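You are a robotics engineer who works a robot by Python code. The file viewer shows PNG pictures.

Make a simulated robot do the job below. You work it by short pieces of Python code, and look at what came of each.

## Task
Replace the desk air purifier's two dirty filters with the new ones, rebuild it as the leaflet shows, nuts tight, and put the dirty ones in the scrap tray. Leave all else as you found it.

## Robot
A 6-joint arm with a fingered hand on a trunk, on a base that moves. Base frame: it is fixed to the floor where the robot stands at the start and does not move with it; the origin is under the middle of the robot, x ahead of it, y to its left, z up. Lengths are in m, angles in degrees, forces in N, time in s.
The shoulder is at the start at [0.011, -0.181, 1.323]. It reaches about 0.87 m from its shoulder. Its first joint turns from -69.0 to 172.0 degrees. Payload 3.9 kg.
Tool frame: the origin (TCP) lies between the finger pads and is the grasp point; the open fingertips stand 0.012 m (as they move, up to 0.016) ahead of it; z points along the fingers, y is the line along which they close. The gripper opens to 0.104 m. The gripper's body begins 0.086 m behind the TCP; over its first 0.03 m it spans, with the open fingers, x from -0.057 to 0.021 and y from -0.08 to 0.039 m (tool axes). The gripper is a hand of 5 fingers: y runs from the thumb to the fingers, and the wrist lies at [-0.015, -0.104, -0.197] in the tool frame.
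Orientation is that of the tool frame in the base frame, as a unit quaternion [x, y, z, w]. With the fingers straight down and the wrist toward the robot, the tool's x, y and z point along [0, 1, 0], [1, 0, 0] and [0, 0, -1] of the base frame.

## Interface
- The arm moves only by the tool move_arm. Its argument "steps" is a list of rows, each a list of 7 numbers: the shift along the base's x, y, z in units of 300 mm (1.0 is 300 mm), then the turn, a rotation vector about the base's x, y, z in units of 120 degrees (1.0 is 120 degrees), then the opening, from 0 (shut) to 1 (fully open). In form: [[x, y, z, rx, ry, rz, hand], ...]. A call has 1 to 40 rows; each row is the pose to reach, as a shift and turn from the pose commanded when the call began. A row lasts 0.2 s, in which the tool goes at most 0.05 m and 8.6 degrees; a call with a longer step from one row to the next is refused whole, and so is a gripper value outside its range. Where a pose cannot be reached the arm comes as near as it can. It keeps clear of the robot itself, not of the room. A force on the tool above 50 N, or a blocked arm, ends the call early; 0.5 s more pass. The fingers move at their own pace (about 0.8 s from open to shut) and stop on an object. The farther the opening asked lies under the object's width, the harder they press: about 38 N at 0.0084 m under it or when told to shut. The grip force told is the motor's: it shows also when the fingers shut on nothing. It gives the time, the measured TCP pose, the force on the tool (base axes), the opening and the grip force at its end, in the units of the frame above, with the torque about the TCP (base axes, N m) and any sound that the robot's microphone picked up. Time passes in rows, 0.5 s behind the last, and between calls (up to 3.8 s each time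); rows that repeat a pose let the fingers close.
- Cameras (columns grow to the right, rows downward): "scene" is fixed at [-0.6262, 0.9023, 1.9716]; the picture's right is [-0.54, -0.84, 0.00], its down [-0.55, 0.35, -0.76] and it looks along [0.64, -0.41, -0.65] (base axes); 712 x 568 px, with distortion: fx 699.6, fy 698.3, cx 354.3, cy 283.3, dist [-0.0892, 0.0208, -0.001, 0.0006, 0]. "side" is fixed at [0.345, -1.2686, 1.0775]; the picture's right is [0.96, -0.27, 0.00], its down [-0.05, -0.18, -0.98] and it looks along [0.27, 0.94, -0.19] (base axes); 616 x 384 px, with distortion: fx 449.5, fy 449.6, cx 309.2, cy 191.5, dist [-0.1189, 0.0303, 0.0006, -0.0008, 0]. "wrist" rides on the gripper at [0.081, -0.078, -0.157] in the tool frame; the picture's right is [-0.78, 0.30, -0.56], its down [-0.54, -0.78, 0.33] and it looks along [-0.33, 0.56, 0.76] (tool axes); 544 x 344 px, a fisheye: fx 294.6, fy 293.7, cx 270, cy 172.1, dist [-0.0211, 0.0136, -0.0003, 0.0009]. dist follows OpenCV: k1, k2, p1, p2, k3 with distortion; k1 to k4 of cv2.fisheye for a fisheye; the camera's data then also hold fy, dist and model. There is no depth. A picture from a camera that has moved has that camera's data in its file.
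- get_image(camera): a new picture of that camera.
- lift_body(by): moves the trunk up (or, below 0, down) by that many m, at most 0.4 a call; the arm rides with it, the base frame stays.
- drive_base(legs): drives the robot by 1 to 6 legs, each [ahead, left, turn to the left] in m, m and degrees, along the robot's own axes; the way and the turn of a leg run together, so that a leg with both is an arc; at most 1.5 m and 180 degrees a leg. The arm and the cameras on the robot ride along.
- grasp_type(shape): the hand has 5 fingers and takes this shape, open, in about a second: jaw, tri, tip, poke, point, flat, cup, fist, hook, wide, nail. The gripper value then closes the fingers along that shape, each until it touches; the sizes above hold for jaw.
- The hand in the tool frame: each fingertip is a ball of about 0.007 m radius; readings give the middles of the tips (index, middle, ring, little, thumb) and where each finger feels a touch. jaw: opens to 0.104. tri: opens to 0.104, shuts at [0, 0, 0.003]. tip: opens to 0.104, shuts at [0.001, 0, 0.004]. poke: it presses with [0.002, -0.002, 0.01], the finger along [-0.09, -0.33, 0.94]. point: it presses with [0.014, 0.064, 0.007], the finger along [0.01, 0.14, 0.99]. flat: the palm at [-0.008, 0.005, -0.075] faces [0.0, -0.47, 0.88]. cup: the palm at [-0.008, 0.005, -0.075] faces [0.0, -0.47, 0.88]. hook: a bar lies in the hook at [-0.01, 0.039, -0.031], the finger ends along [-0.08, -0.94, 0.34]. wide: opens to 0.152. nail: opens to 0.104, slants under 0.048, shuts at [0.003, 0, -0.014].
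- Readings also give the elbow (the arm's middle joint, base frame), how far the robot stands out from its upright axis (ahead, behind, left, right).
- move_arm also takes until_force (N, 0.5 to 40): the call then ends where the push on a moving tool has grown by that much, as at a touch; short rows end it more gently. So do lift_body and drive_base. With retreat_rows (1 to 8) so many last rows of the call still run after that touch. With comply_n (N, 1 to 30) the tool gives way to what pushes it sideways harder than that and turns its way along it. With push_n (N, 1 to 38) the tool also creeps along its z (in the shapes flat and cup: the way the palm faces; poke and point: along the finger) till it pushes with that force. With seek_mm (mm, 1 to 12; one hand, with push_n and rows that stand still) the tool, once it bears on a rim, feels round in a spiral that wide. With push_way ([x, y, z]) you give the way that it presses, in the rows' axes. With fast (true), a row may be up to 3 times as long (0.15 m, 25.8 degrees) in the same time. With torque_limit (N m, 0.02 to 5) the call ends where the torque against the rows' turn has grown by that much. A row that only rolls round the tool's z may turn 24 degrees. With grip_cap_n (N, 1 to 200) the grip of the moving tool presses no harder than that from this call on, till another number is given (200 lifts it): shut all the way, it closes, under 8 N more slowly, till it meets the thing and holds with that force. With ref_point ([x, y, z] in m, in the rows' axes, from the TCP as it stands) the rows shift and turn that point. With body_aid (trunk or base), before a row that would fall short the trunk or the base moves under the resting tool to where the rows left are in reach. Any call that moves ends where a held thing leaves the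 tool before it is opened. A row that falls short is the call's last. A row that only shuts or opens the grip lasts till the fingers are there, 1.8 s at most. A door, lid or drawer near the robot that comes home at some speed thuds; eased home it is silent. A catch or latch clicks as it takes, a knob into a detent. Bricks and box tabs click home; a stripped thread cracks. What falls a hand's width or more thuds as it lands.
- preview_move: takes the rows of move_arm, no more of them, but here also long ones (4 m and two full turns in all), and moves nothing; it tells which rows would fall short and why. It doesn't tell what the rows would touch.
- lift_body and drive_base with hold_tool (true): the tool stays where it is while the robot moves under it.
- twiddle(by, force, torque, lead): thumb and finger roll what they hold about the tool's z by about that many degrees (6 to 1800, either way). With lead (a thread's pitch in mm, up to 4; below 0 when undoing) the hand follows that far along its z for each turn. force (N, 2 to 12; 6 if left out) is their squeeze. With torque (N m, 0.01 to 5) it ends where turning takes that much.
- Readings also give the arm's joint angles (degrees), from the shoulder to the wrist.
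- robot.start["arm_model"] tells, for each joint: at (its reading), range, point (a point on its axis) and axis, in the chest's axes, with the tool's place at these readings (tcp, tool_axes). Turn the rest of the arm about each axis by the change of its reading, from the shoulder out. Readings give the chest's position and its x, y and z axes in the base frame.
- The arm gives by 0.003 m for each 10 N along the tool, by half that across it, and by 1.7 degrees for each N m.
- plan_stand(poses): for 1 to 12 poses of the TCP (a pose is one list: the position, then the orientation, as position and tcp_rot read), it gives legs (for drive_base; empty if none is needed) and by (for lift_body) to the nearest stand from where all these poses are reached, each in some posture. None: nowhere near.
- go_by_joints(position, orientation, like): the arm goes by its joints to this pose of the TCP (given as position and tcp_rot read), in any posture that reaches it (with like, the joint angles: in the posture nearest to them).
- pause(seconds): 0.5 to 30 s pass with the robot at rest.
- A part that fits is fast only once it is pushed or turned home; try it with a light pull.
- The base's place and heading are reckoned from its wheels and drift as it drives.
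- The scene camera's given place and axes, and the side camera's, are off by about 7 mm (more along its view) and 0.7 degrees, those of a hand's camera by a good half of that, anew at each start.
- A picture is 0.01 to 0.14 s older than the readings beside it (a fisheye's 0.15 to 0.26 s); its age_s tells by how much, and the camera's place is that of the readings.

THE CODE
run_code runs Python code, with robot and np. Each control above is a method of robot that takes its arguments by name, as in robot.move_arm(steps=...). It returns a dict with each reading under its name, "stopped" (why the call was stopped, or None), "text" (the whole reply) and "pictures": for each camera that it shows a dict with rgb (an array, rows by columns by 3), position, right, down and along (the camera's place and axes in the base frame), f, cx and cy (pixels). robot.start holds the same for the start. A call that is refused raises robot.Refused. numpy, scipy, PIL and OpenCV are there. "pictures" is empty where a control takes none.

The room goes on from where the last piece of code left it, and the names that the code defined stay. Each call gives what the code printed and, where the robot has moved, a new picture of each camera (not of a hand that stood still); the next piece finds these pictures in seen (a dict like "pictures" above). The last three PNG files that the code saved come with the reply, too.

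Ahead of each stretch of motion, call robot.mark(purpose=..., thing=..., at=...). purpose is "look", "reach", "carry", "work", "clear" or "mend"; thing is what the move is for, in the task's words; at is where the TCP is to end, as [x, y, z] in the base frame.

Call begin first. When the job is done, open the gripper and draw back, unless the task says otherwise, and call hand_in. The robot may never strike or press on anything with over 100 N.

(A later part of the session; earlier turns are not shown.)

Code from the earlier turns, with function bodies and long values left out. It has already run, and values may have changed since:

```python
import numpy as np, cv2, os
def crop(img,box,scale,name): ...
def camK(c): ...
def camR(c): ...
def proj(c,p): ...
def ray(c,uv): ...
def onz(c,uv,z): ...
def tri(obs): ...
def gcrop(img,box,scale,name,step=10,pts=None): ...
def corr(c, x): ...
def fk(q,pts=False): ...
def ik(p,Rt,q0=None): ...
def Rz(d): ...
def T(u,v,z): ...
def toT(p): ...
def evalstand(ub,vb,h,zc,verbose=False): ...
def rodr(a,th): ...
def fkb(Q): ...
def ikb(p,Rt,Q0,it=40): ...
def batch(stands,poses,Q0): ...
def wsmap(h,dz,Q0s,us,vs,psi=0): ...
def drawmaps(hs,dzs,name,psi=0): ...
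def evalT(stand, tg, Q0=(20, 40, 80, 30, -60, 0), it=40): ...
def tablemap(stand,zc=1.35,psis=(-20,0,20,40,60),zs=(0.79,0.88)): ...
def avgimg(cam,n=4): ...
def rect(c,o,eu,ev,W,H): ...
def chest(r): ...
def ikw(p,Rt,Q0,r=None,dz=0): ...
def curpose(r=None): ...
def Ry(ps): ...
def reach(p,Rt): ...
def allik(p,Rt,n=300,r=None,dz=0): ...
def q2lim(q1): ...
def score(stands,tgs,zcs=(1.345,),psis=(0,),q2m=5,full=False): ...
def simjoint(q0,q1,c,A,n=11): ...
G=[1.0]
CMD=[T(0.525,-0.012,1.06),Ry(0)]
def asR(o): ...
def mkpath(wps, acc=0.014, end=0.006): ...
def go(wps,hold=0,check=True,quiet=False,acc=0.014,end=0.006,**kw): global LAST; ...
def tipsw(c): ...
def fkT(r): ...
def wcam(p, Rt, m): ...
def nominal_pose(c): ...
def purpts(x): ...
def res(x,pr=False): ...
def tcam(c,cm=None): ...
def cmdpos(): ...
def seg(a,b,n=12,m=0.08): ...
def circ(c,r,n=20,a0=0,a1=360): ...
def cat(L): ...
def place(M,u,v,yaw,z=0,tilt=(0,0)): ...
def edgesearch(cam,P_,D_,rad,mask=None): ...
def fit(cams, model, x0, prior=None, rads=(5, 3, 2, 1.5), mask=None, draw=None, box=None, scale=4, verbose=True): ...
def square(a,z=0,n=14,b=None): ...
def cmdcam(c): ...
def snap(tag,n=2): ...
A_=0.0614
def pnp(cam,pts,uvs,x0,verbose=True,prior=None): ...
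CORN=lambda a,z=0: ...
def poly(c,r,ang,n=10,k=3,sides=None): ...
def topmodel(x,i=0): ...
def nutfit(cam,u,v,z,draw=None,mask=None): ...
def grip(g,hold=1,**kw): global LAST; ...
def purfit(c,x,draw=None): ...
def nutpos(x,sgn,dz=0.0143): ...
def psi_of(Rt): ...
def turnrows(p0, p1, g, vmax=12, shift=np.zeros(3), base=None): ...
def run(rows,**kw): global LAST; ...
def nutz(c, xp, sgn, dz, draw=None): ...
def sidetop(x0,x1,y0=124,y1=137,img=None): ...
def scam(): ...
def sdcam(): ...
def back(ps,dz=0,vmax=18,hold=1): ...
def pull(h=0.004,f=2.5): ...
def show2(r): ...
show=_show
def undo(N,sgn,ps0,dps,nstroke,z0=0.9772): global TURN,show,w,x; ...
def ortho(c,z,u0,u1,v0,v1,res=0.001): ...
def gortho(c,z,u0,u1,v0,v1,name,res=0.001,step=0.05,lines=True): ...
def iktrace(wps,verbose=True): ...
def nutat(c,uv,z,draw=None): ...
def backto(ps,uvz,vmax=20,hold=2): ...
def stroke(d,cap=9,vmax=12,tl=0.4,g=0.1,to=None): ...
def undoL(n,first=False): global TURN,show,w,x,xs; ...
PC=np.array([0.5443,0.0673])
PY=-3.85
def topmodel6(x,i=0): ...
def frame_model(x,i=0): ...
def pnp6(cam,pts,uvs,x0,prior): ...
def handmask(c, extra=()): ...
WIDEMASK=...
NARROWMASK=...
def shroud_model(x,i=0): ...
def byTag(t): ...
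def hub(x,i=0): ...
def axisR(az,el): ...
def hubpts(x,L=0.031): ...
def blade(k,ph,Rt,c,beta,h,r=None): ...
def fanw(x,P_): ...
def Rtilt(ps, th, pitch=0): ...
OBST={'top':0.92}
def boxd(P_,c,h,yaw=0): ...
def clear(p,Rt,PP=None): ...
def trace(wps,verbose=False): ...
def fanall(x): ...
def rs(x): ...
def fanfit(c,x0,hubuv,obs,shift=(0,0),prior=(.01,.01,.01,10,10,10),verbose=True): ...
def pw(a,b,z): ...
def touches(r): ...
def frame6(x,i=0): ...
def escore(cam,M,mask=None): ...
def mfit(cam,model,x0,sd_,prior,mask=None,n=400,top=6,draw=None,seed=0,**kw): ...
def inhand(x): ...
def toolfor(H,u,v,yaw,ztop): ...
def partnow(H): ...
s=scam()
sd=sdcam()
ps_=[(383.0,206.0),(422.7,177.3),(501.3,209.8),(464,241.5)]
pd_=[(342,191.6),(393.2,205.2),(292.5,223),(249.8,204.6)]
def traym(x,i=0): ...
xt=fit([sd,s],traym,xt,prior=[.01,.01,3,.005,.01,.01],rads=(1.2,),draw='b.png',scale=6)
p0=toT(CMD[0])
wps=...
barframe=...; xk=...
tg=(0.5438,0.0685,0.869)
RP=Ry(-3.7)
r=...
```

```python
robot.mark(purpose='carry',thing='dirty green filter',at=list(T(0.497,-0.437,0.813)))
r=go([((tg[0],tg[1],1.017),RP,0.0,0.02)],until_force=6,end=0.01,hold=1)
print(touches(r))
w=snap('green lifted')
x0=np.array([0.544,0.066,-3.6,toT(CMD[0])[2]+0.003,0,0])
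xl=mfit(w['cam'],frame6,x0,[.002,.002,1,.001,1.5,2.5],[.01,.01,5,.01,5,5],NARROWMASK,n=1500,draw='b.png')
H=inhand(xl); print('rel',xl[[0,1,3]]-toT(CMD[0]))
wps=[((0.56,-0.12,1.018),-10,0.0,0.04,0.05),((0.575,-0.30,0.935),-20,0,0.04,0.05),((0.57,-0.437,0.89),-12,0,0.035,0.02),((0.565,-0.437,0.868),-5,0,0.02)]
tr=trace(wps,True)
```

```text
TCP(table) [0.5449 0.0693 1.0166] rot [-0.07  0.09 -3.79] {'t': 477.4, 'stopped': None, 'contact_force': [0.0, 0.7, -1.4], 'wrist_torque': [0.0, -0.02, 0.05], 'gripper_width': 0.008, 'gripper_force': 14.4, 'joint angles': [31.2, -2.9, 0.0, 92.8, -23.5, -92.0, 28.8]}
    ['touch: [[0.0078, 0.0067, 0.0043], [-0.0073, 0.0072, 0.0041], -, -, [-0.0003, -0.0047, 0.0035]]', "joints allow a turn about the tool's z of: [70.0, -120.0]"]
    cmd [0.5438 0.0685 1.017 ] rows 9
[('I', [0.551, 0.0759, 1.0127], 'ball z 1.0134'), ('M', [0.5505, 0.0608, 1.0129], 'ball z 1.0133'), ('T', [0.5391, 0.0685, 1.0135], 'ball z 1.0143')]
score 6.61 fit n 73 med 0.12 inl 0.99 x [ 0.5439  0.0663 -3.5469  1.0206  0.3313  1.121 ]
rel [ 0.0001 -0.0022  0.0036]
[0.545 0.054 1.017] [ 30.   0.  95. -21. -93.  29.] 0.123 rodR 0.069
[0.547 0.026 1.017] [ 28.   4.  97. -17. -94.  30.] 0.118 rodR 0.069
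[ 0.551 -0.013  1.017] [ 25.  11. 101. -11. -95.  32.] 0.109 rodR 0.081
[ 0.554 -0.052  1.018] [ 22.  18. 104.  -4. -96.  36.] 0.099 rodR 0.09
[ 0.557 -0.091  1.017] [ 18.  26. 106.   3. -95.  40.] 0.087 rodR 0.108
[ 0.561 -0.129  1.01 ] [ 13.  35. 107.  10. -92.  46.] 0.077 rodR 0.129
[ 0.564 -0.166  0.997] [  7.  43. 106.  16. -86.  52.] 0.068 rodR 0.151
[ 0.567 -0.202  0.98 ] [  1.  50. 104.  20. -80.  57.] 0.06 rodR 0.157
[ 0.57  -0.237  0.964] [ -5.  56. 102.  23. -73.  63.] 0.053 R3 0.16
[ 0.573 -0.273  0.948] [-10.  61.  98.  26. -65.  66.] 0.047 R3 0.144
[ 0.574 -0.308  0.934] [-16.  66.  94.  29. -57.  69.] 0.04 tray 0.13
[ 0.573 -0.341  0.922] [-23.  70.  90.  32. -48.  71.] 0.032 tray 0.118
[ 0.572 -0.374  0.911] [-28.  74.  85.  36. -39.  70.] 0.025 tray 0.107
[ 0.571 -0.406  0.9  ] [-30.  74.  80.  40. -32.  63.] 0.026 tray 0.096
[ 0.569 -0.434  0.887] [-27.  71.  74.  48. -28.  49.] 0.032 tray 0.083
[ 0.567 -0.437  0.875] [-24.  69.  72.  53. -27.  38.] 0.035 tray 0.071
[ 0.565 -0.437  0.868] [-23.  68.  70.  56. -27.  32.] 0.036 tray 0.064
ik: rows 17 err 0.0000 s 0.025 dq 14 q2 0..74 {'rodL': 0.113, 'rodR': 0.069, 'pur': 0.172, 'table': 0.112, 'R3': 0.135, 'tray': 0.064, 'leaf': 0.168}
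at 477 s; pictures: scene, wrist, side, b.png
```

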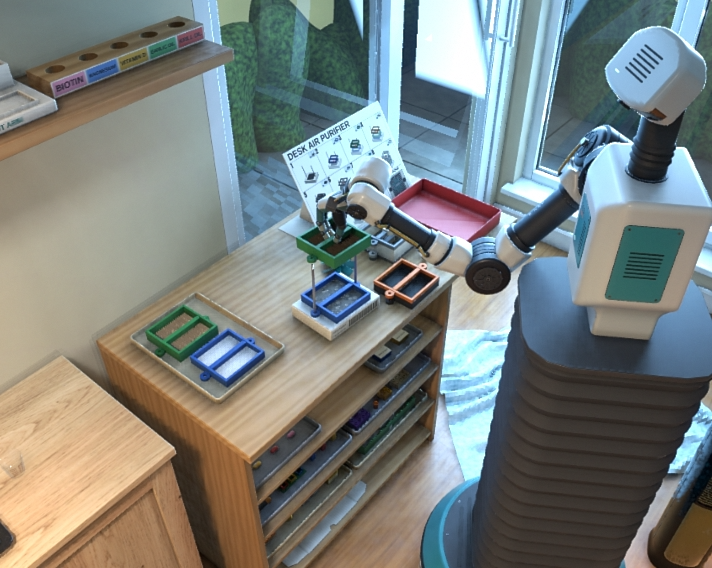

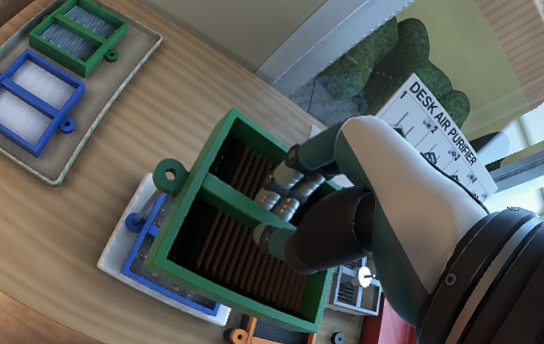

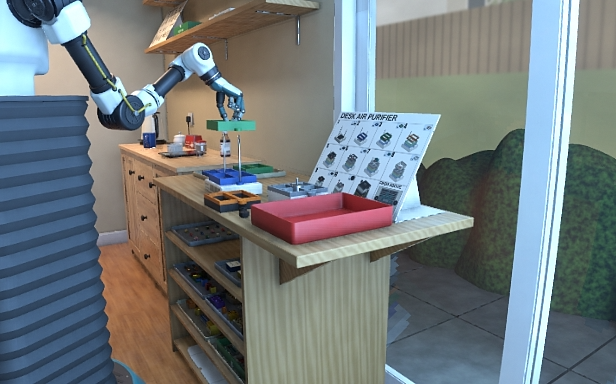

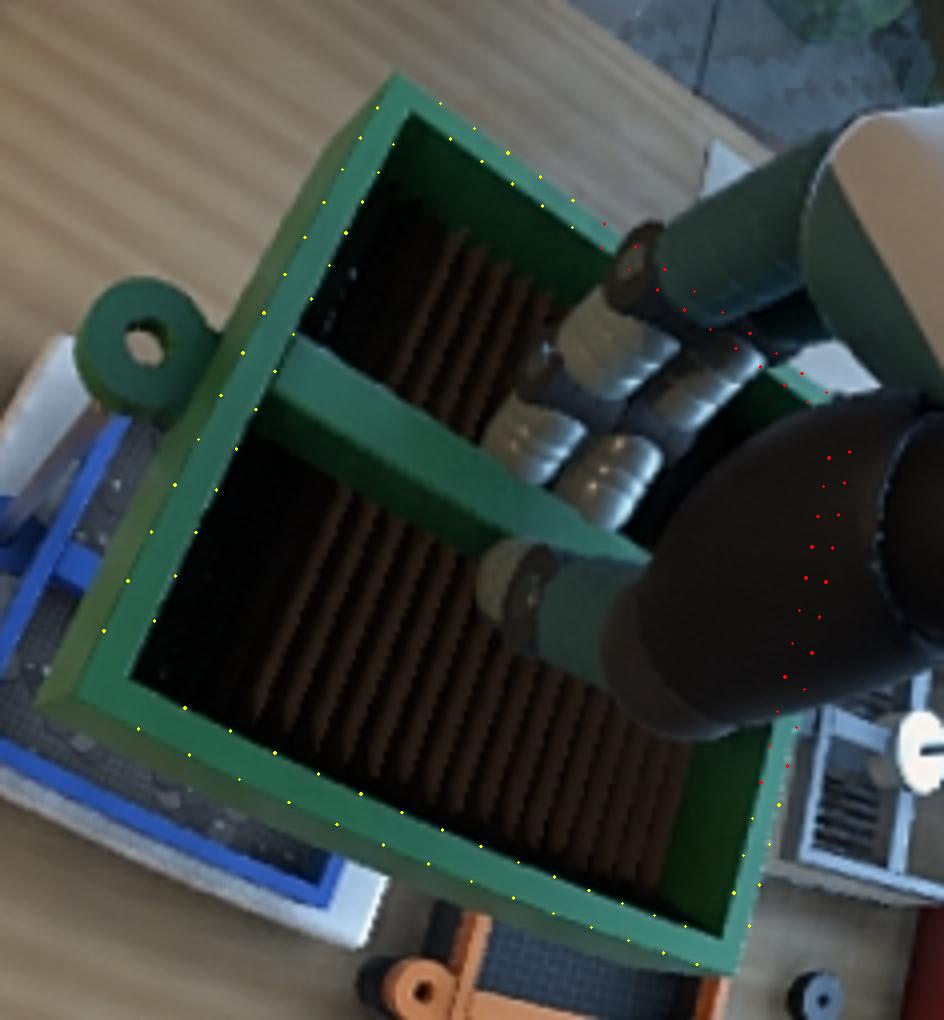

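```python
wps=[((0.565,-0.12,1.018),-10,0.0,0.04,0.05),((0.595,-0.30,0.935),-18,0,0.04,0.05),((0.585,-0.436,0.89),-10,0,0.035,0.02),((0.57,-0.436,0.868),-4,0,0.02)]
tr=trace(wps)
r=go(wps,hold=2,end=0.005)
w=snap('green over tray')
c=w['cam']
def traym(x,i=0): return place(square(x[4],0,24,x[5]),x[0],x[1],x[2],x[3])
pts=proj(c,traym([0.5615,-0.438,0,0.831,0.141,0.101])[0])
gcrop(w['rgb'],(0,0,544,344),2.2,'a.png',50,pts)
```

```text
ik: rows 17 err 0.0000 s 0.038 dq 10 q2 -0..68 {'rodL': 0.113, 'rodR': 0.069, 'pur': 0.172, 'table': 0.112, 'R3': 0.133, 'tray': 0.064, 'leaf': 0.162}
TCP(table) [ 0.5708 -0.4363  0.8661] rot [-0.07  0.09 -4.2 ] {'t': 482.1, 'stopped': None, 'contact_force': [-0.4, -0.3, -1.0], 'wrist_torque': [-0.01, -0.03, 0.03], 'gripper_width': 0.008, 'gripper_force': 13.9, 'joint angles': [-22.2, 68.0, 0.0, 71.4, 54.7, -27.7, 32.5]}
    ['mean force: [0.06, 0.13, -0.9]', 'touch: [[0.0082, 0.0059, 0.0045], [-0.0089, 0.0065, 0.0034], -, -, [-0.0005, -0.0055, 0.0034]]', "joints allow a turn about the tool's z of: [100.0, 0.0]"]
    cmd [ 0.57  -0.436  0.868] rows 19
at 482 s; pictures: scene, wrist, side, a.png
```

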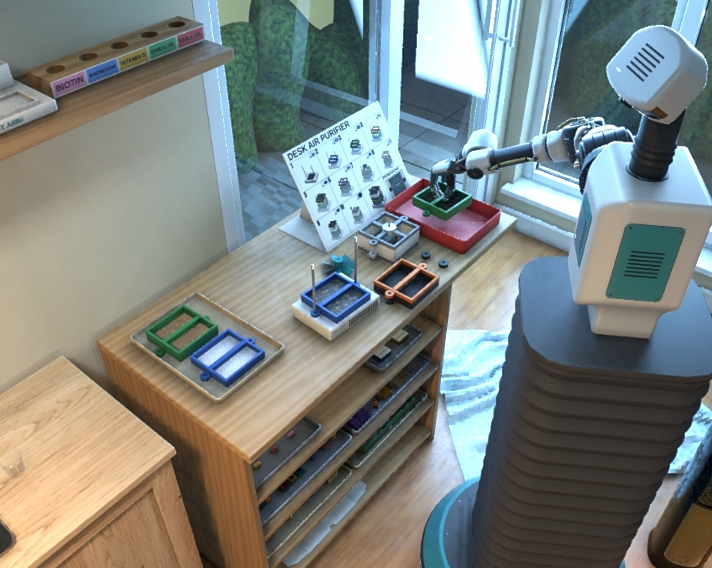

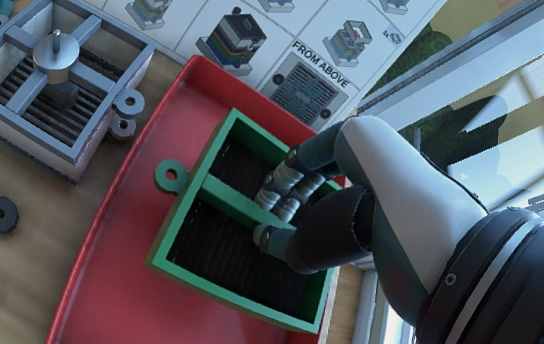

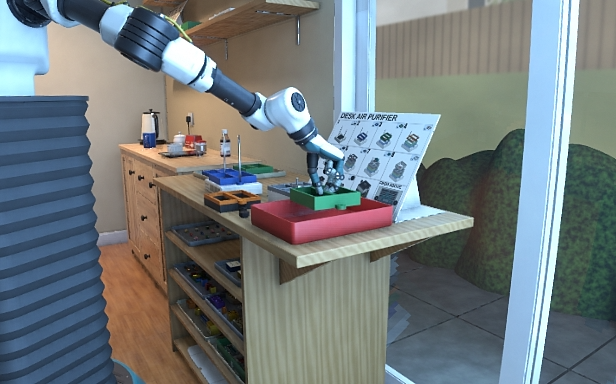

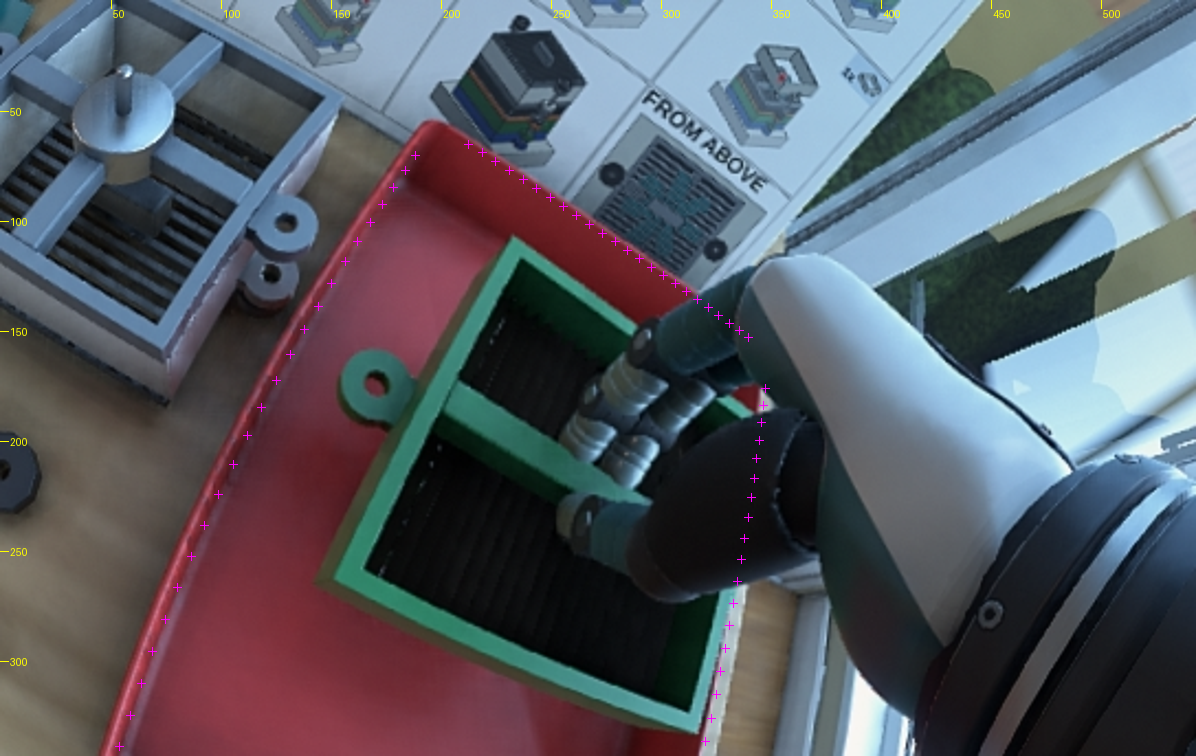

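```python
for nm,uv in (('L outer',[(46.5,340),(69.5,280),(110,192),(140,136),(180,72)]),('R outer',[(316.5,340),(324,300),(331,268),(346,176)]),('far outer',[(205,56),(260,90),(315,129)])):
    print(nm,toT(onz(c,np.array(uv,float),0.831)).round(4).tolist())
print(partnow(H))
```

```text
L outer [[0.4401, -0.3327, 0.831], [0.4834, -0.3337, 0.831], [0.5488, -0.334, 0.831], [0.5976, -0.3332, 0.831], [0.6726, -0.3316, 0.831]]
R outer [[0.501, -0.5352, 0.831], [0.5392, -0.5339, 0.831], [0.5713, -0.535, 0.831], [0.6785, -0.5366, 0.831]]
far outer [[0.7077, -0.3421, 0.831], [0.7103, -0.4075, 0.831], [0.71, -0.4822, 0.831]]
[ 0.57   -0.4382 -3.8469  0.8716  0.3313  1.121 ]
at 482 s; pictures: none, as the robot has not moved
```

```python
wps=[((0.555,-0.432,0.835),-3,0,0.02,0.015),((0.502,-0.432,0.822),-3,0,0.02,0.006),((0.501,-0.432,0.817),-3,0,0.004,0.002),((0.501,-0.432,0.805),-3,0,0.0025)]
tr=trace(wps,True)
r=go(wps,until_force=3,end=0.0025)
print(touches(r))
```

```text
[ 0.564 -0.434  0.855] [-20.  65.  69.  55. -28.  28.] 0.039 tray 0.051
[ 0.554 -0.433  0.839] [-20.  63.  69.  53. -27.  28.] 0.039 tray 0.035
[ 0.537 -0.432  0.831] [-26.  64.  72.  49. -23.  35.] 0.036 tray 0.027
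[ 0.518 -0.432  0.826] [-33.  65.  75.  43. -19.  45.] 0.031 tray 0.022
[ 0.503 -0.432  0.822] [-38.  66.  76.  35. -16.  55.] 0.027 tray 0.018
[ 0.501 -0.432  0.817] [-37.  65.  76.  35. -16.  53.] 0.028 tray 0.013
[ 0.501 -0.432  0.815] [-36.  64.  75.  36. -17.  52.] 0.029 tray 0.011
[ 0.501 -0.432  0.812] [-35.  63.  75.  37. -17.  50.] 0.03 tray 0.008
[ 0.501 -0.432  0.81 ] [-34.  63.  75.  37. -17.  49.] 0.03 tray 0.006
[ 0.501 -0.432  0.807] [-33.  62.  74.  38. -17.  47.] 0.031 tray 0.003
[ 0.501 -0.432  0.805] [-33.  61.  74.  39. -18.  46.] 0.032 tray 0.001
ik: rows 11 err 0.0000 s 0.027 dq 11 q2 61..66 {'rodL': 0.459, 'rodR': 0.314, 'pur': 0.341, 'table': 0.049, 'R3': 0.121, 'tray': 0.001, 'leaf': 0.162}
TCP(table) [ 0.5009 -0.4311  0.8133] rot [-0.18 -0.14 -3.06] {'t': 487.0, 'stopped': "stopped in row 10: the force on the tool changed by as much as was asked; the commanded pose now lies on the row's line, as far along as the tool got", 'contact_force': [0.2, -0.4, 0.1], 'wrist_torque': [0.02, 0.01, 0.01], 'gripper_width': 0.0081, 'gripper_force': 13.9, 'joint angles': [-37.6, 64.6, 0.0, 76.4, 31.3, -16.1, 57.5]}
    ['touch: [[0.0081, 0.0063, 0.003], [-0.0089, 0.0054, 0.0034], -, -, [-0.0011, -0.006, 0.0026]]', "joints allow a turn about the tool's z of: [120.0, 0.0]", "stopped in row 10: the force on the tool changed by as much as was asked; the commanded pose now lies on the row's line, as far along as the tool got"]
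    cmd [ 0.5009 -0.4321  0.8129] rows 11
[('I', [0.5076, -0.4243, 0.8099], 'ball z 0.8101'), ('M', [0.5059, -0.4412, 0.8095], 'ball z 0.8098'), ('T', [0.4949, -0.4329, 0.8103], 'ball z 0.8102')]
at 487 s; pictures: scene, wrist, side
```

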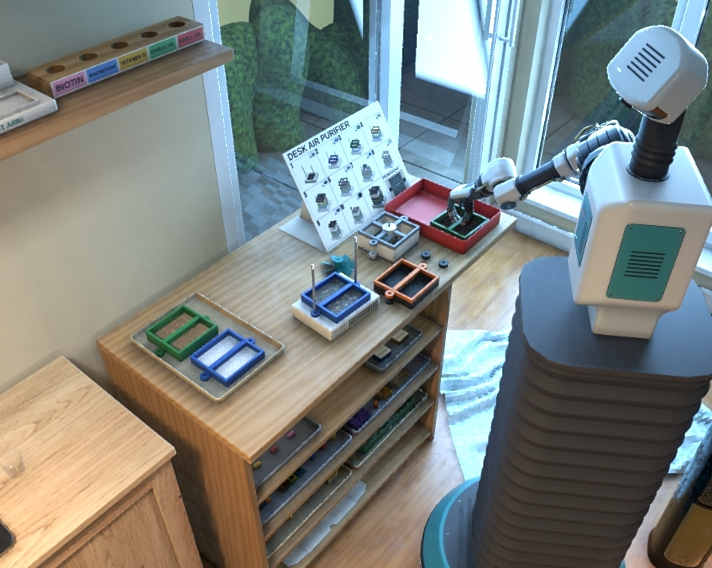

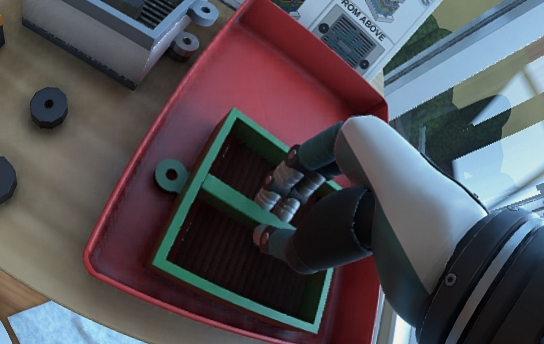

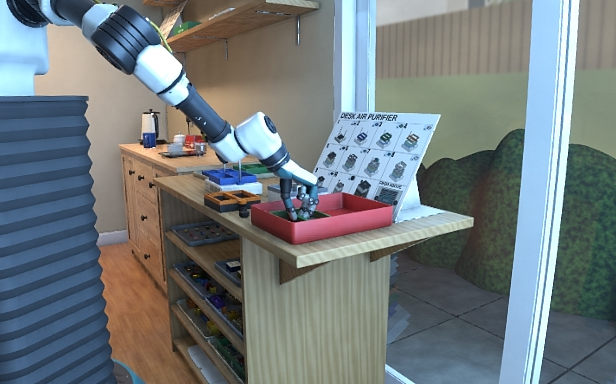

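```python
p0=toT(CMD[0])
robot.mark(purpose='clear',thing='dirty green filter',at=list(T(0.55,-0.42,0.87)))
r=grip(0.3,1)
OBST['top']=0.843
wps=[((0.506,p0[1],0.836),-8,0.3,0.012,0.008),((0.565,-0.41,0.872),-18,0.3,0.03,0.03),((0.59,-0.28,0.935),-16,0.3,0.045,0.05),((0.56,-0.09,1.005),-8,0.3,0.045,0.04),((0.545,0.06,1.005),PY,0.3,0.045,0.03),((0.544,0.069,0.875),RP,0.3,0.04)]
tr=trace(wps,True)
```

```text
TCP(table) [ 0.5008 -0.431   0.8135] rot [-0.18 -0.14 -3.06] {'t': 488.6, 'stopped': None, 'contact_force': [-0.4, -0.2, -0.1], 'wrist_torque': [0.01, -0.01, 0.01], 'gripper_width': 0.0329, 'gripper_force': 0.2, 'joint angles': [-37.6, 64.6, 0.0, 76.4, 31.2, -16.2, 57.5]}
    ['mean force: [-0.17, -0.19, -0.11]', "joints allow a turn about the tool's z of: [120.0, 0.0]"]
   tips [[0.0082, 0.0223, 0.0025], [-0.009, 0.0232, 0.004], [-0.0256, -0.0066, -0.0554], [-0.0364, -0.0089, -0.0632], [-0.0004, -0.0236, 0.0026]]
[ 0.503 -0.432  0.822] [-37.  65.  76.  33. -17.  58.] 0.029 tray 0.018
[ 0.505 -0.432  0.832] [-40.  68.  77.  28. -18.  67.] 0.027 tray 0.028
[ 0.52  -0.427  0.845] [-38.  69.  79.  30. -22.  69.] 0.029 tray 0.041
[ 0.544 -0.418  0.859] [-30.  67.  79.  33. -31.  64.] 0.039 tray 0.055
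[ 0.566 -0.397  0.877] [-21.  65.  80.  33. -40.  62.] 0.047 tray 0.073
[ 0.575 -0.359  0.897] [-17.  64.  85.  31. -47.  63.] 0.049 tray 0.093
[ 0.582 -0.319  0.916] [-11.  60.  89.  28. -56.  61.] 0.055 tray 0.112
[ 0.586 -0.279  0.934] [ -5.  56.  93.  25. -64.  58.] 0.062 tray 0.131
[ 0.583 -0.237  0.951] [  0.  51.  97.  21. -71.  55.] 0.068 R3 0.147
[ 0.577 -0.196  0.966] [  5.  45. 100.  17. -79.  51.] 0.074 rodR 0.142
[ 0.57  -0.155  0.981] [ 10.  37. 103.  12. -85.  47.] 0.081 rodR 0.134
[ 0.564 -0.113  0.996] [ 15.  29. 104.   5. -90.  42.] 0.089 rodR 0.108
[ 0.558 -0.07   1.004] [ 20.  21. 103.  -2. -93.  37.] 0.099 rodR 0.086
[ 0.554 -0.025  1.005] [ 24.  12. 100. -10. -93.  33.] 0.11 rodR 0.072
[0.549 0.019 1.005] [ 27.   5.  96. -17. -92.  31.] 0.119 rodR 0.059
[0.545 0.058 0.992] [ 28.  -1.  91. -22. -88.  30.] 0.125 rodR 0.046
[0.545 0.064 0.952] [ 26.  -2.  87. -23. -82.  33.] 0.125 rodR 0.017
[0.544 0.066 0.914] [ 24.  -2.  83. -23. -76.  35.] 0.122 rodR 0.011
[0.544 0.068 0.888] [ 23.  -2.  79. -24. -72.  37.] 0.119 rodR 0.011
[0.544 0.069 0.875] [ 23.  -2.  77. -24. -69.  38.] 0.116 rodR 0.012
ik: rows 20 err 0.0000 s 0.027 dq 9 q2 -2..69 {'rodL': 0.042, 'rodR': 0.011, 'pur': 0.06, 'table': 0.066, 'R3': 0.115, 'tray': 0.018, 'leaf': 0.173}
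at 489 s; pictures: scene, wrist, side
```

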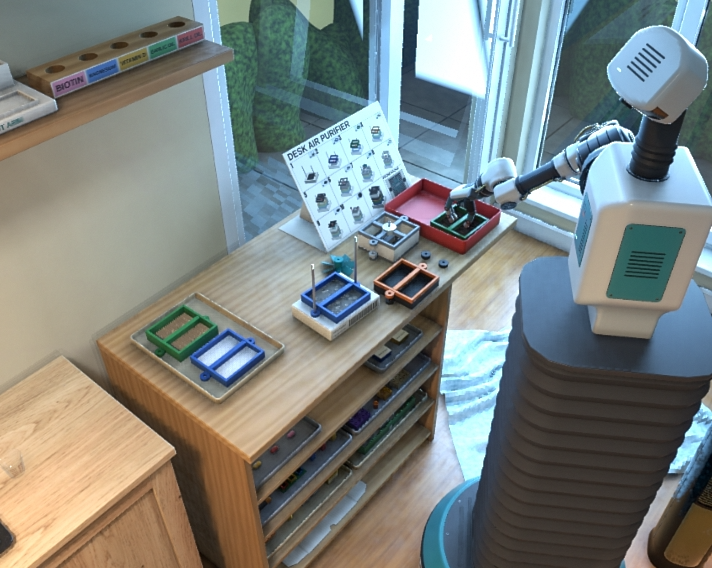

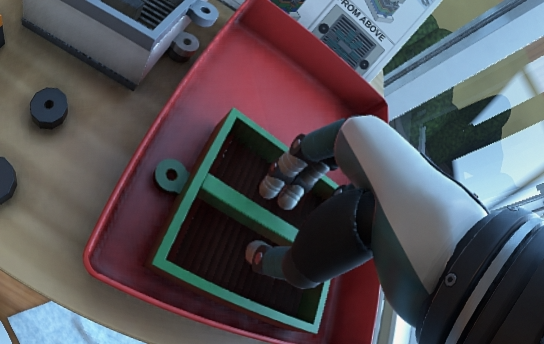

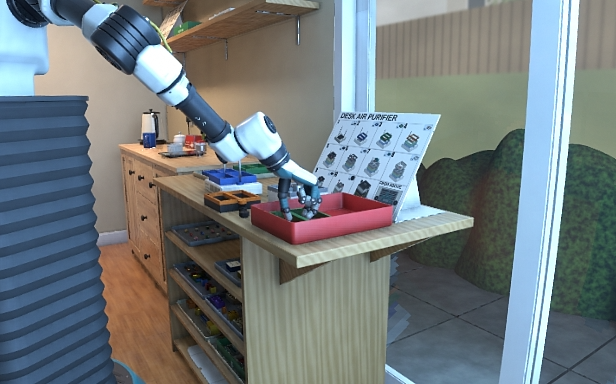

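```python
wps[-2]=((0.545,0.071,1.005),PY,0.3,0.045,0.03); wps[-1]=((0.544,0.070,0.872),RP,0.3,0.035)
robot.mark(purpose='reach',thing='dirty blue filter',at=list(T(0.544,0.069,0.839)))
r=go(wps,hold=2,end=0.005)
w=snap('above blue')
xk=mfit(w['cam'],barframe,[*PC,PY,0.842,0.005],[.001,.001,0.5,.001,0.0003],[.01,.01,5,.01,.003],NARROWMASK,draw='b.png')
```

```text
TCP(table) [0.5432 0.0714 0.8729] rot [-0.39  0.14 -3.38] {'t': 494.1, 'stopped': None, 'contact_force': [0.3, -0.4, -0.4], 'wrist_torque': [0.01, 0.01, -0.01], 'gripper_width': 0.0329, 'gripper_force': 0.0, 'joint angles': [22.3, -2.7, 0.0, 77.4, -25.0, -69.7, 37.9]}
    ['mean force: [-0.15, 0.13, 0.05]', "joints allow a turn about the tool's z of: [80.0, -120.0]"]
    cmd [0.544 0.07  0.872] rows 23
score 6.92 fit n 77 med 0.14 inl 1.0 x [ 0.5456  0.0641 -3.558   0.8416  0.0047]
at 494 s; pictures: scene, wrist, side, b.png
```

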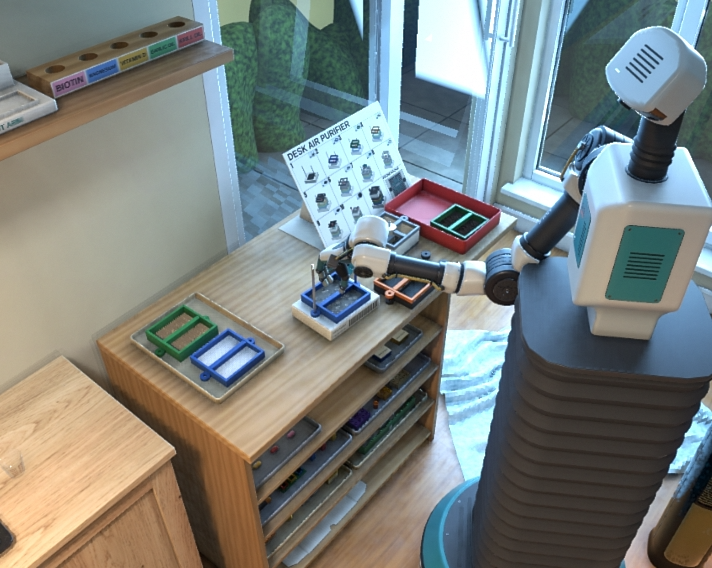

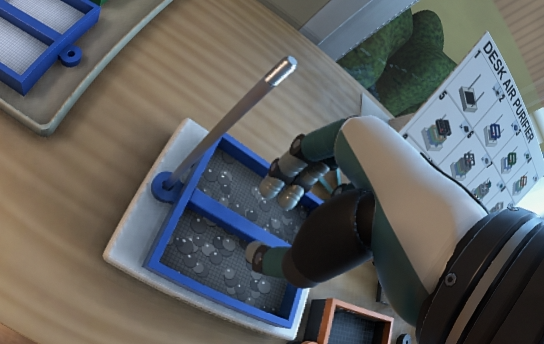

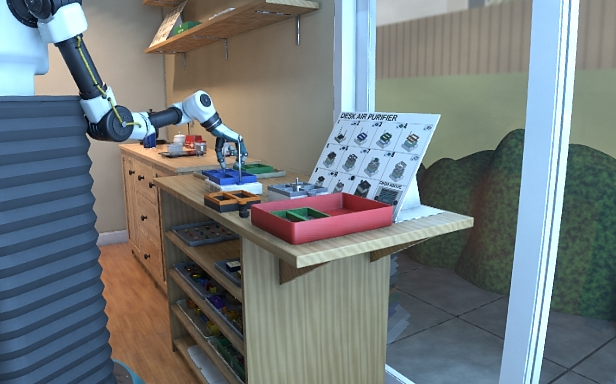

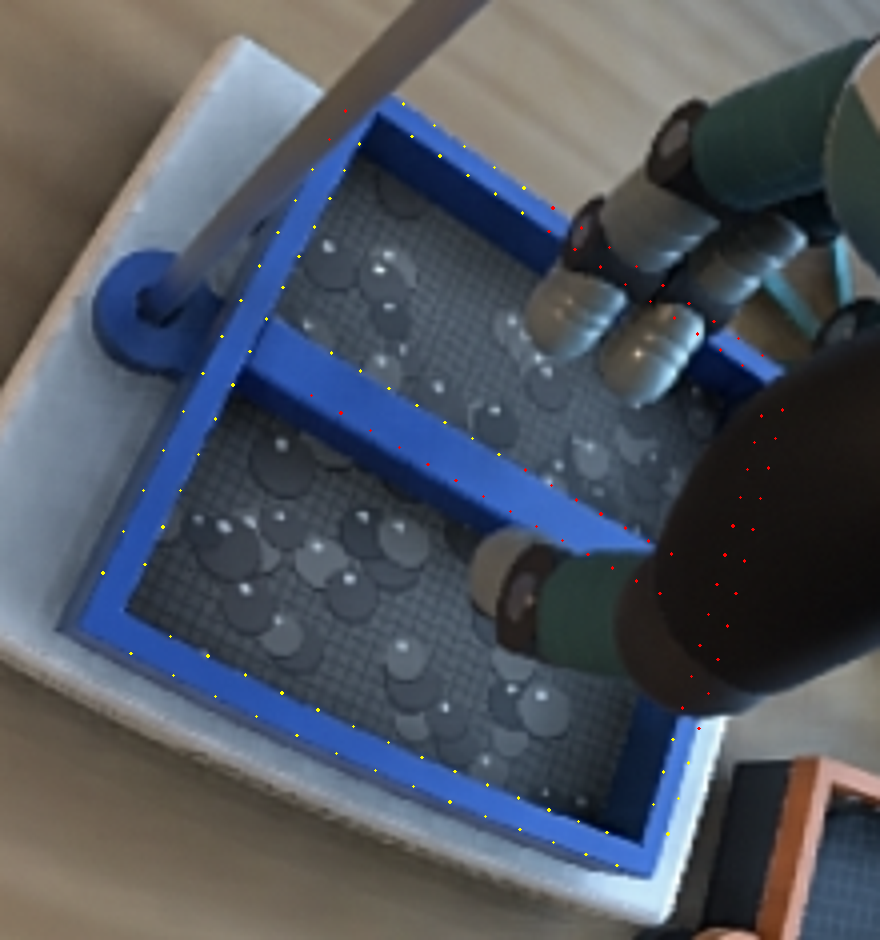

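```python
tg=(0.5445,0.0678,0.8387)
r=go([(tg,RP,0.28,0.012)],hold=0,end=0.004,until_force=3)
if r['stopped'] is None:
    r=grip(0.0,2,grip_cap_n=14); print(touches(r))
    if 0.005<r['gripper_width']<0.013 and np.linalg.norm(r['contact_force'][:2])<3:
        robot.mark(purpose='carry',thing='dirty blue filter',at=list(T(0.635,-0.432,0.805)))
        r=go([((tg[0],tg[1],1.009),RP,0.0,0.02)],until_force=6,end=0.01,hold=1)
        print(touches(r))
        w=snap('blue lifted')
        x0=np.array([0.5445,0.066,-3.6,toT(CMD[0])[2]+0.003,0,0])
        xl=mfit(w['cam'],frame6,x0,[.002,.002,1,.001,1.5,2.5],[.01,.01,5,.01,5,5],NARROWMASK,n=1500,draw='b.png')
        H=inhand(xl); print('rel',xl[[0,1,3]]-toT(CMD[0]))
```

```text
TCP(table) [0.5447 0.0686 0.84  ] rot [-0.48  0.07 -3.38] {'t': 495.9, 'stopped': None, 'contact_force': [-0.9, 1.1, 0.5], 'wrist_torque': [0.0, 0.02, 0.02], 'gripper_width': 0.0289, 'gripper_force': 0.1, 'joint angles': [21.8, -2.1, 0.0, 71.7, -25.5, -64.1, 40.6]}
    ["joints allow a turn about the tool's z of: [70.0, -110.0]"]
    cmd [0.5445 0.0678 0.8387] rows 4
TCP(table) [0.5452 0.0687 0.8401] rot [-0.41 -0.02 -3.54] {'t': 497.5, 'stopped': None, 'contact_force': [3.0, 0.6, 0.8], 'wrist_torque': [0.02, -0.04, -0.06], 'gripper_width': 0.004, 'gripper_force': 14.6, 'joint angles': [21.8, -2.1, 0.0, 71.8, -25.6, -64.1, 40.7]}
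    ['mean force: [0.9, 0.0, 0.35]', 'touch: [[0.0096, 0.0053, 0.0052], [-0.0091, 0.0064, 0.0042], -, -, [-0.0007, -0.0074, 0.0031]]', "joints allow a turn about the tool's z of: [70.0, -110.0]"]
   tips [[0.0104, 0.01, 0.0051], [-0.0091, 0.0109, 0.004], [-0.0253, -0.0071, -0.0585], [-0.0359, -0.0077, -0.0644], [-0.0004, -0.0119, 0.0033]]
[('I', [0.5504, 0.077, 0.8335], 'ball z 0.8336'), ('M', [0.5503, 0.0583, 0.8345], 'ball z 0.8347'), ('T', [0.5371, 0.0676, 0.8356], 'ball z 0.8354')]
at 497 s; pictures: scene, wrist, side
```

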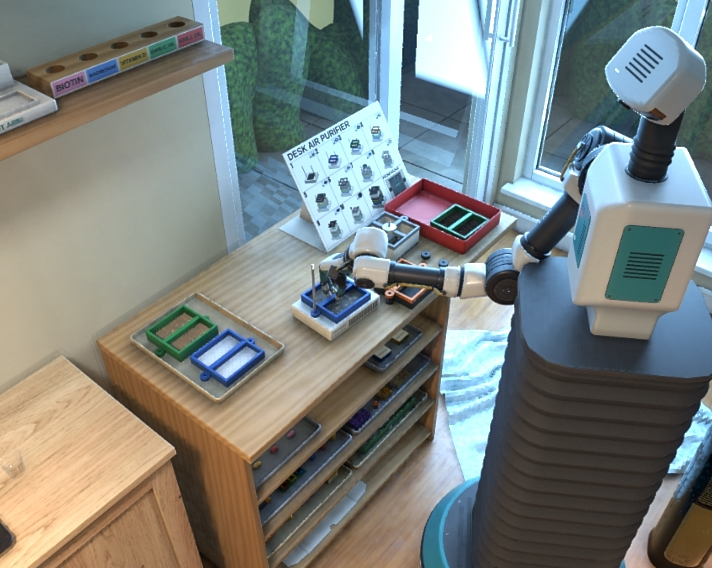

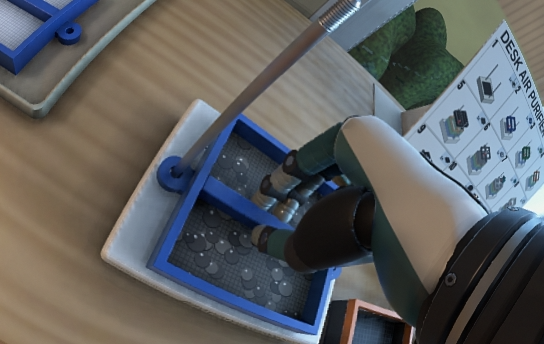

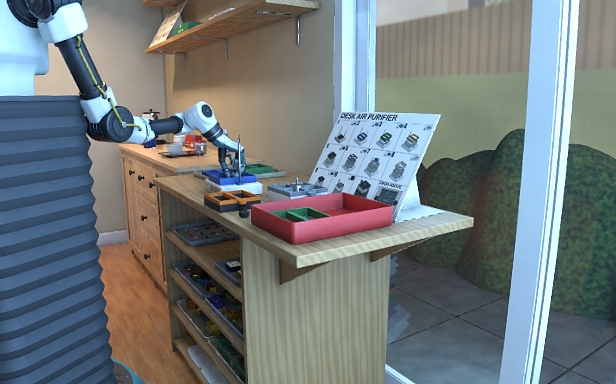

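```python
robot.mark(purpose='carry',thing='dirty blue filter',at=list(T(0.635,-0.432,0.805)))
r=go([((tg[0]+0.0004,tg[1],0.85),RP,0.0,0.012,0.003),((tg[0]+0.0002,tg[1],1.009),RP,0.0,0.02)],until_force=6,end=0.01,hold=1)
print(touches(r))
w=snap('blue lifted')
x0=np.array([0.5445,0.066,-3.6,toT(CMD[0])[2]+0.003,0,0])
xl=mfit(w['cam'],frame6,x0,[.002,.002,1,.001,1.5,2.5],[.01,.01,5,.01,5,5],NARROWMASK,n=1500,draw='b.png')
H=inhand(xl); print('rel',xl[[0,1,3]]-toT(CMD[0]))
```

```text
TCP(table) [0.5447 0.0677 1.0079] rot [-0.39  0.14 -3.63] {'t': 504.7, 'stopped': None, 'contact_force': [-0.3, 0.3, -0.6], 'wrist_torque': [0.0, 0.01, -0.02], 'gripper_width': 0.0056, 'gripper_force': 14.4, 'joint angles': [30.4, -2.8, 0.0, 92.2, -23.4, -90.8, 29.0]}
    ['touch: [[0.0091, 0.0052, 0.0047], [-0.0098, 0.0055, 0.0038], -, -, [0.0001, -0.0069, 0.0033]]', "joints allow a turn about the tool's z of: [70.0, -130.0]"]
    cmd [0.5447 0.0678 1.009 ] rows 11
[('I', [0.5505, 0.0765, 1.0043], 'ball z 1.0042'), ('M', [0.5496, 0.0577, 1.0052], 'ball z 1.0050'), ('T', [0.5378, 0.0683, 1.0057], 'ball z 1.0057')]
score 7.18 fit n 73 med 0.1 inl 0.99 x [ 0.5433  0.0636 -2.089   1.0123  0.182   1.0126]
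rel [-0.0014 -0.0042  0.0033]
at 505 s; pictures: scene, wrist, side, b.png
```

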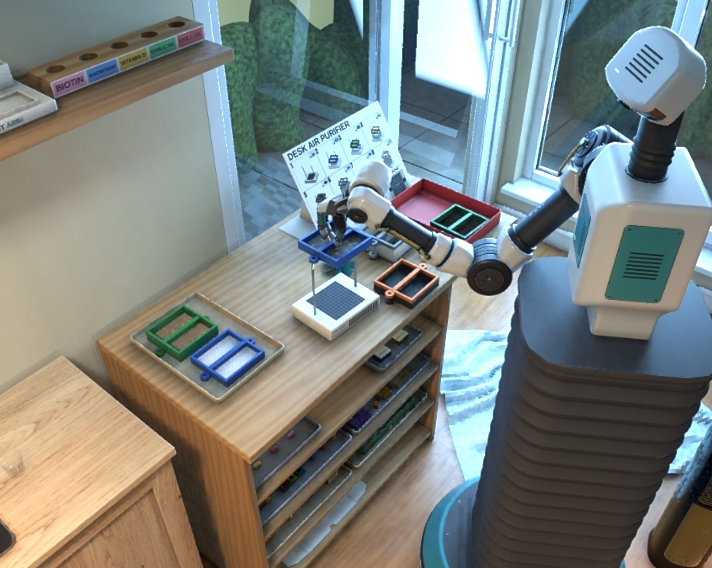

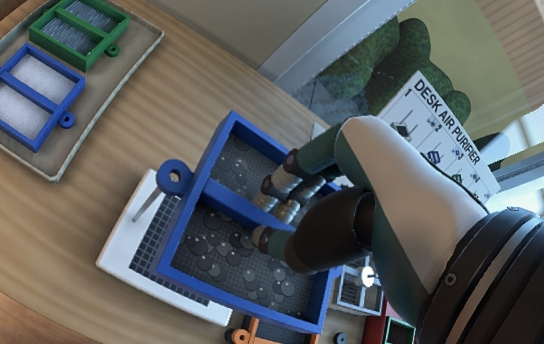

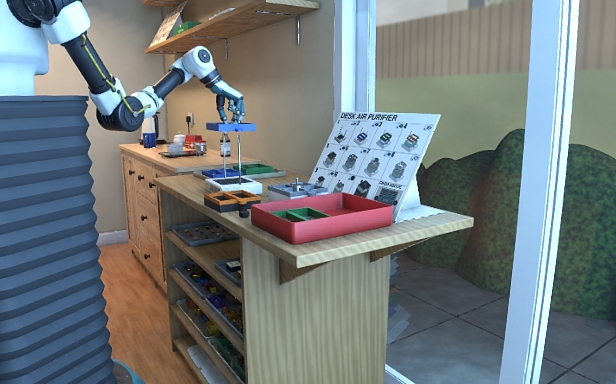

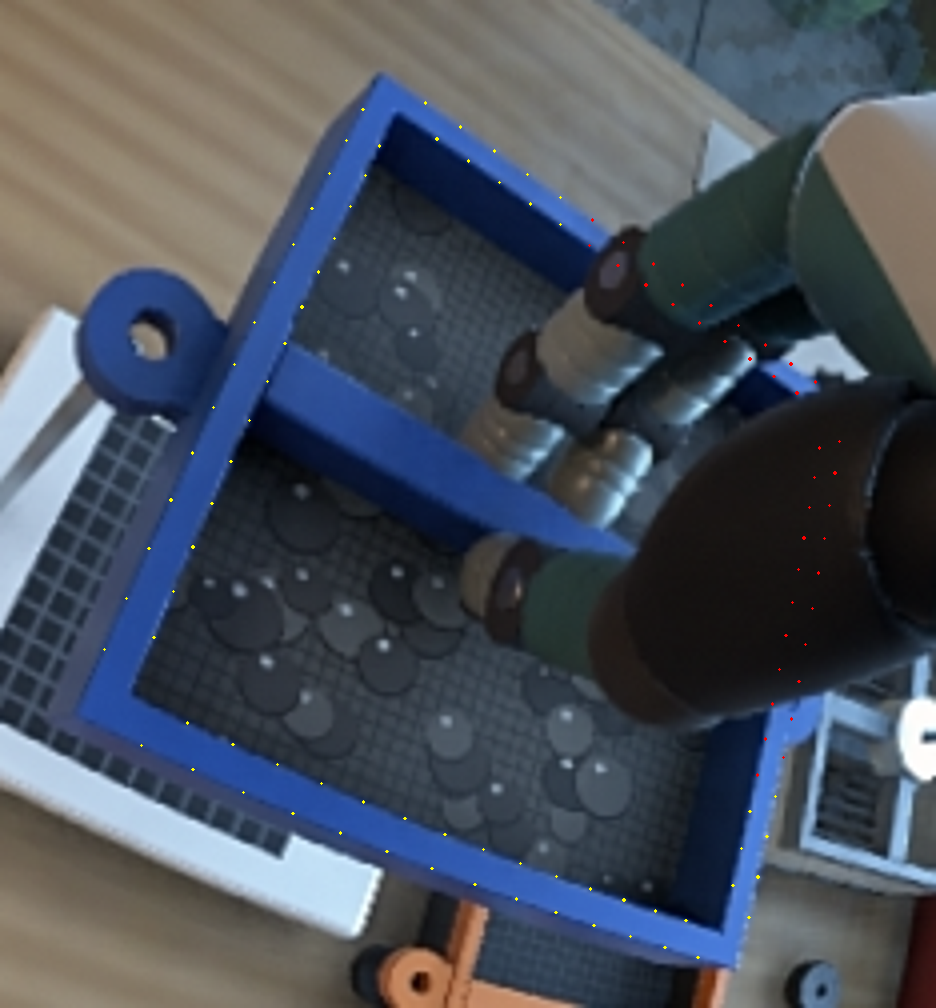

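```python
pt,Rt_=toolfor(H,0.6345,-0.434,-3,0.882)
Rt_=Ry(-4.6)
print(pt)
wps=[((0.565,-0.12,1.011),-10,0.0,0.04,0.05),((0.60,-0.30,0.935),-15,0,0.04,0.05),((0.625,-0.425,0.892),-8,0,0.03,0.015),(pt,Rt_,0,0.015)]
tr=trace(wps,True)
```

```text
(np.float64(0.6360406533569842), np.float64(-0.42986240651013324), np.float64(0.8786615771090711))
[0.546 0.054 1.009] [ 29.  -0.  94. -21. -91.  30.] 0.123 rodR 0.062
[0.549 0.027 1.009] [ 28.   4.  97. -17. -93.  30.] 0.119 rodR 0.062
[ 0.553 -0.011  1.01 ] [ 25.  10. 100. -12. -94.  32.] 0.112 rodR 0.074
[ 0.557 -0.049  1.01 ] [ 22.  17. 102.  -5. -95.  35.] 0.102 rodR 0.082
[ 0.562 -0.088  1.01 ] [ 19.  25. 104.   2. -94.  39.] 0.091 rodR 0.1
[ 0.567 -0.125  1.005] [ 14.  33. 105.   9. -91.  44.] 0.082 rodR 0.122
[ 0.573 -0.162  0.993] [ 10.  41. 104.  15. -86.  49.] 0.074 rodR 0.146
[ 0.58  -0.197  0.979] [  5.  47. 101.  19. -79.  52.] 0.068 rodR 0.153
[ 0.587 -0.232  0.964] [  0.  52.  98.  23. -72.  55.] 0.063 R3 0.16
[ 0.593 -0.266  0.949] [ -3.  56.  94.  26. -66.  56.] 0.06 R3 0.145
[ 0.6   -0.299  0.936] [ -5.  59.  89.  30. -59.  54.] 0.058 tray 0.132
[ 0.606 -0.329  0.925] [ -6.  60.  83.  33. -54.  51.] 0.056 tray 0.121
[ 0.611 -0.356  0.916] [ -6.  61.  78.  37. -49.  45.] 0.055 tray 0.112
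[ 0.617 -0.383  0.906] [ -3.  61.  71.  42. -45.  36.] 0.053 tray 0.102
[ 0.622 -0.41   0.897] [  1.  60.  63.  47. -43.  25.] 0.049 tray 0.093
[ 0.629 -0.427  0.887] [  9.  57.  53.  52. -42.  11.] 0.043 tray 0.083
[ 0.636 -0.43   0.879] [ 16.  55.  46.  53. -42.   1.] 0.036 tray 0.075
ik: rows 17 err 0.0000 s 0.036 dq 14 q2 -0..61 {'rodL': 0.108, 'rodR': 0.062, 'pur': 0.194, 'table': 0.123, 'R3': 0.133, 'tray': 0.075, 'leaf': 0.111}
at 505 s; pictures: none, as the robot has not moved
```

```python
r=go(wps,hold=2,end=0.005)
w=snap('blue over tray'); c=w['cam']
xl=mfit(c,frame6,partnow(H),[.001,.001,0.5,.001,1,1.5],[.01,.01,5,.01,5,5],NARROWMASK,n=500)
x_=xl.copy(); x_[3]=0.8085
gcrop(w['rgb'],(0,0,544,344),2.2,'a.png',50,np.r_[proj(c,traym([0.566,-0.434,0,0.831,0.143,0.101])[0]),proj(c,place(square(A_),0.501,-0.4343,-2.85,0.8165)[0])])
```

```text
TCP(table) [ 0.6365 -0.4302  0.8789] rot [ 0.02  0.16 -4.28] {'t': 509.7, 'stopped': None, 'contact_force': [0.3, 0.6, -1.6], 'wrist_torque': [-0.01, 0.01, 0.01], 'gripper_width': 0.0056, 'gripper_force': 13.6, 'joint angles': [13.4, 56.1, 0.0, 49.0, 52.8, -42.4, 3.7]}
    ['mean force: [0.07, 0.07, -0.88]', 'touch: [[0.0091, 0.0049, 0.0036], [-0.01, 0.0063, 0.0041], -, -, [0.0004, -0.0067, 0.0029]]', "joints allow a turn about the tool's z of: [60.0, -10.0]"]
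    cmd [ 0.636  -0.4299  0.8787] rows 19
score 7.72 fit n 73 med 0.14 inl 1.0 x [ 0.6345 -0.4339 -2.425   0.882   0.9859  1.6348]
at 510 s; pictures: scene, wrist, side, a.png
```

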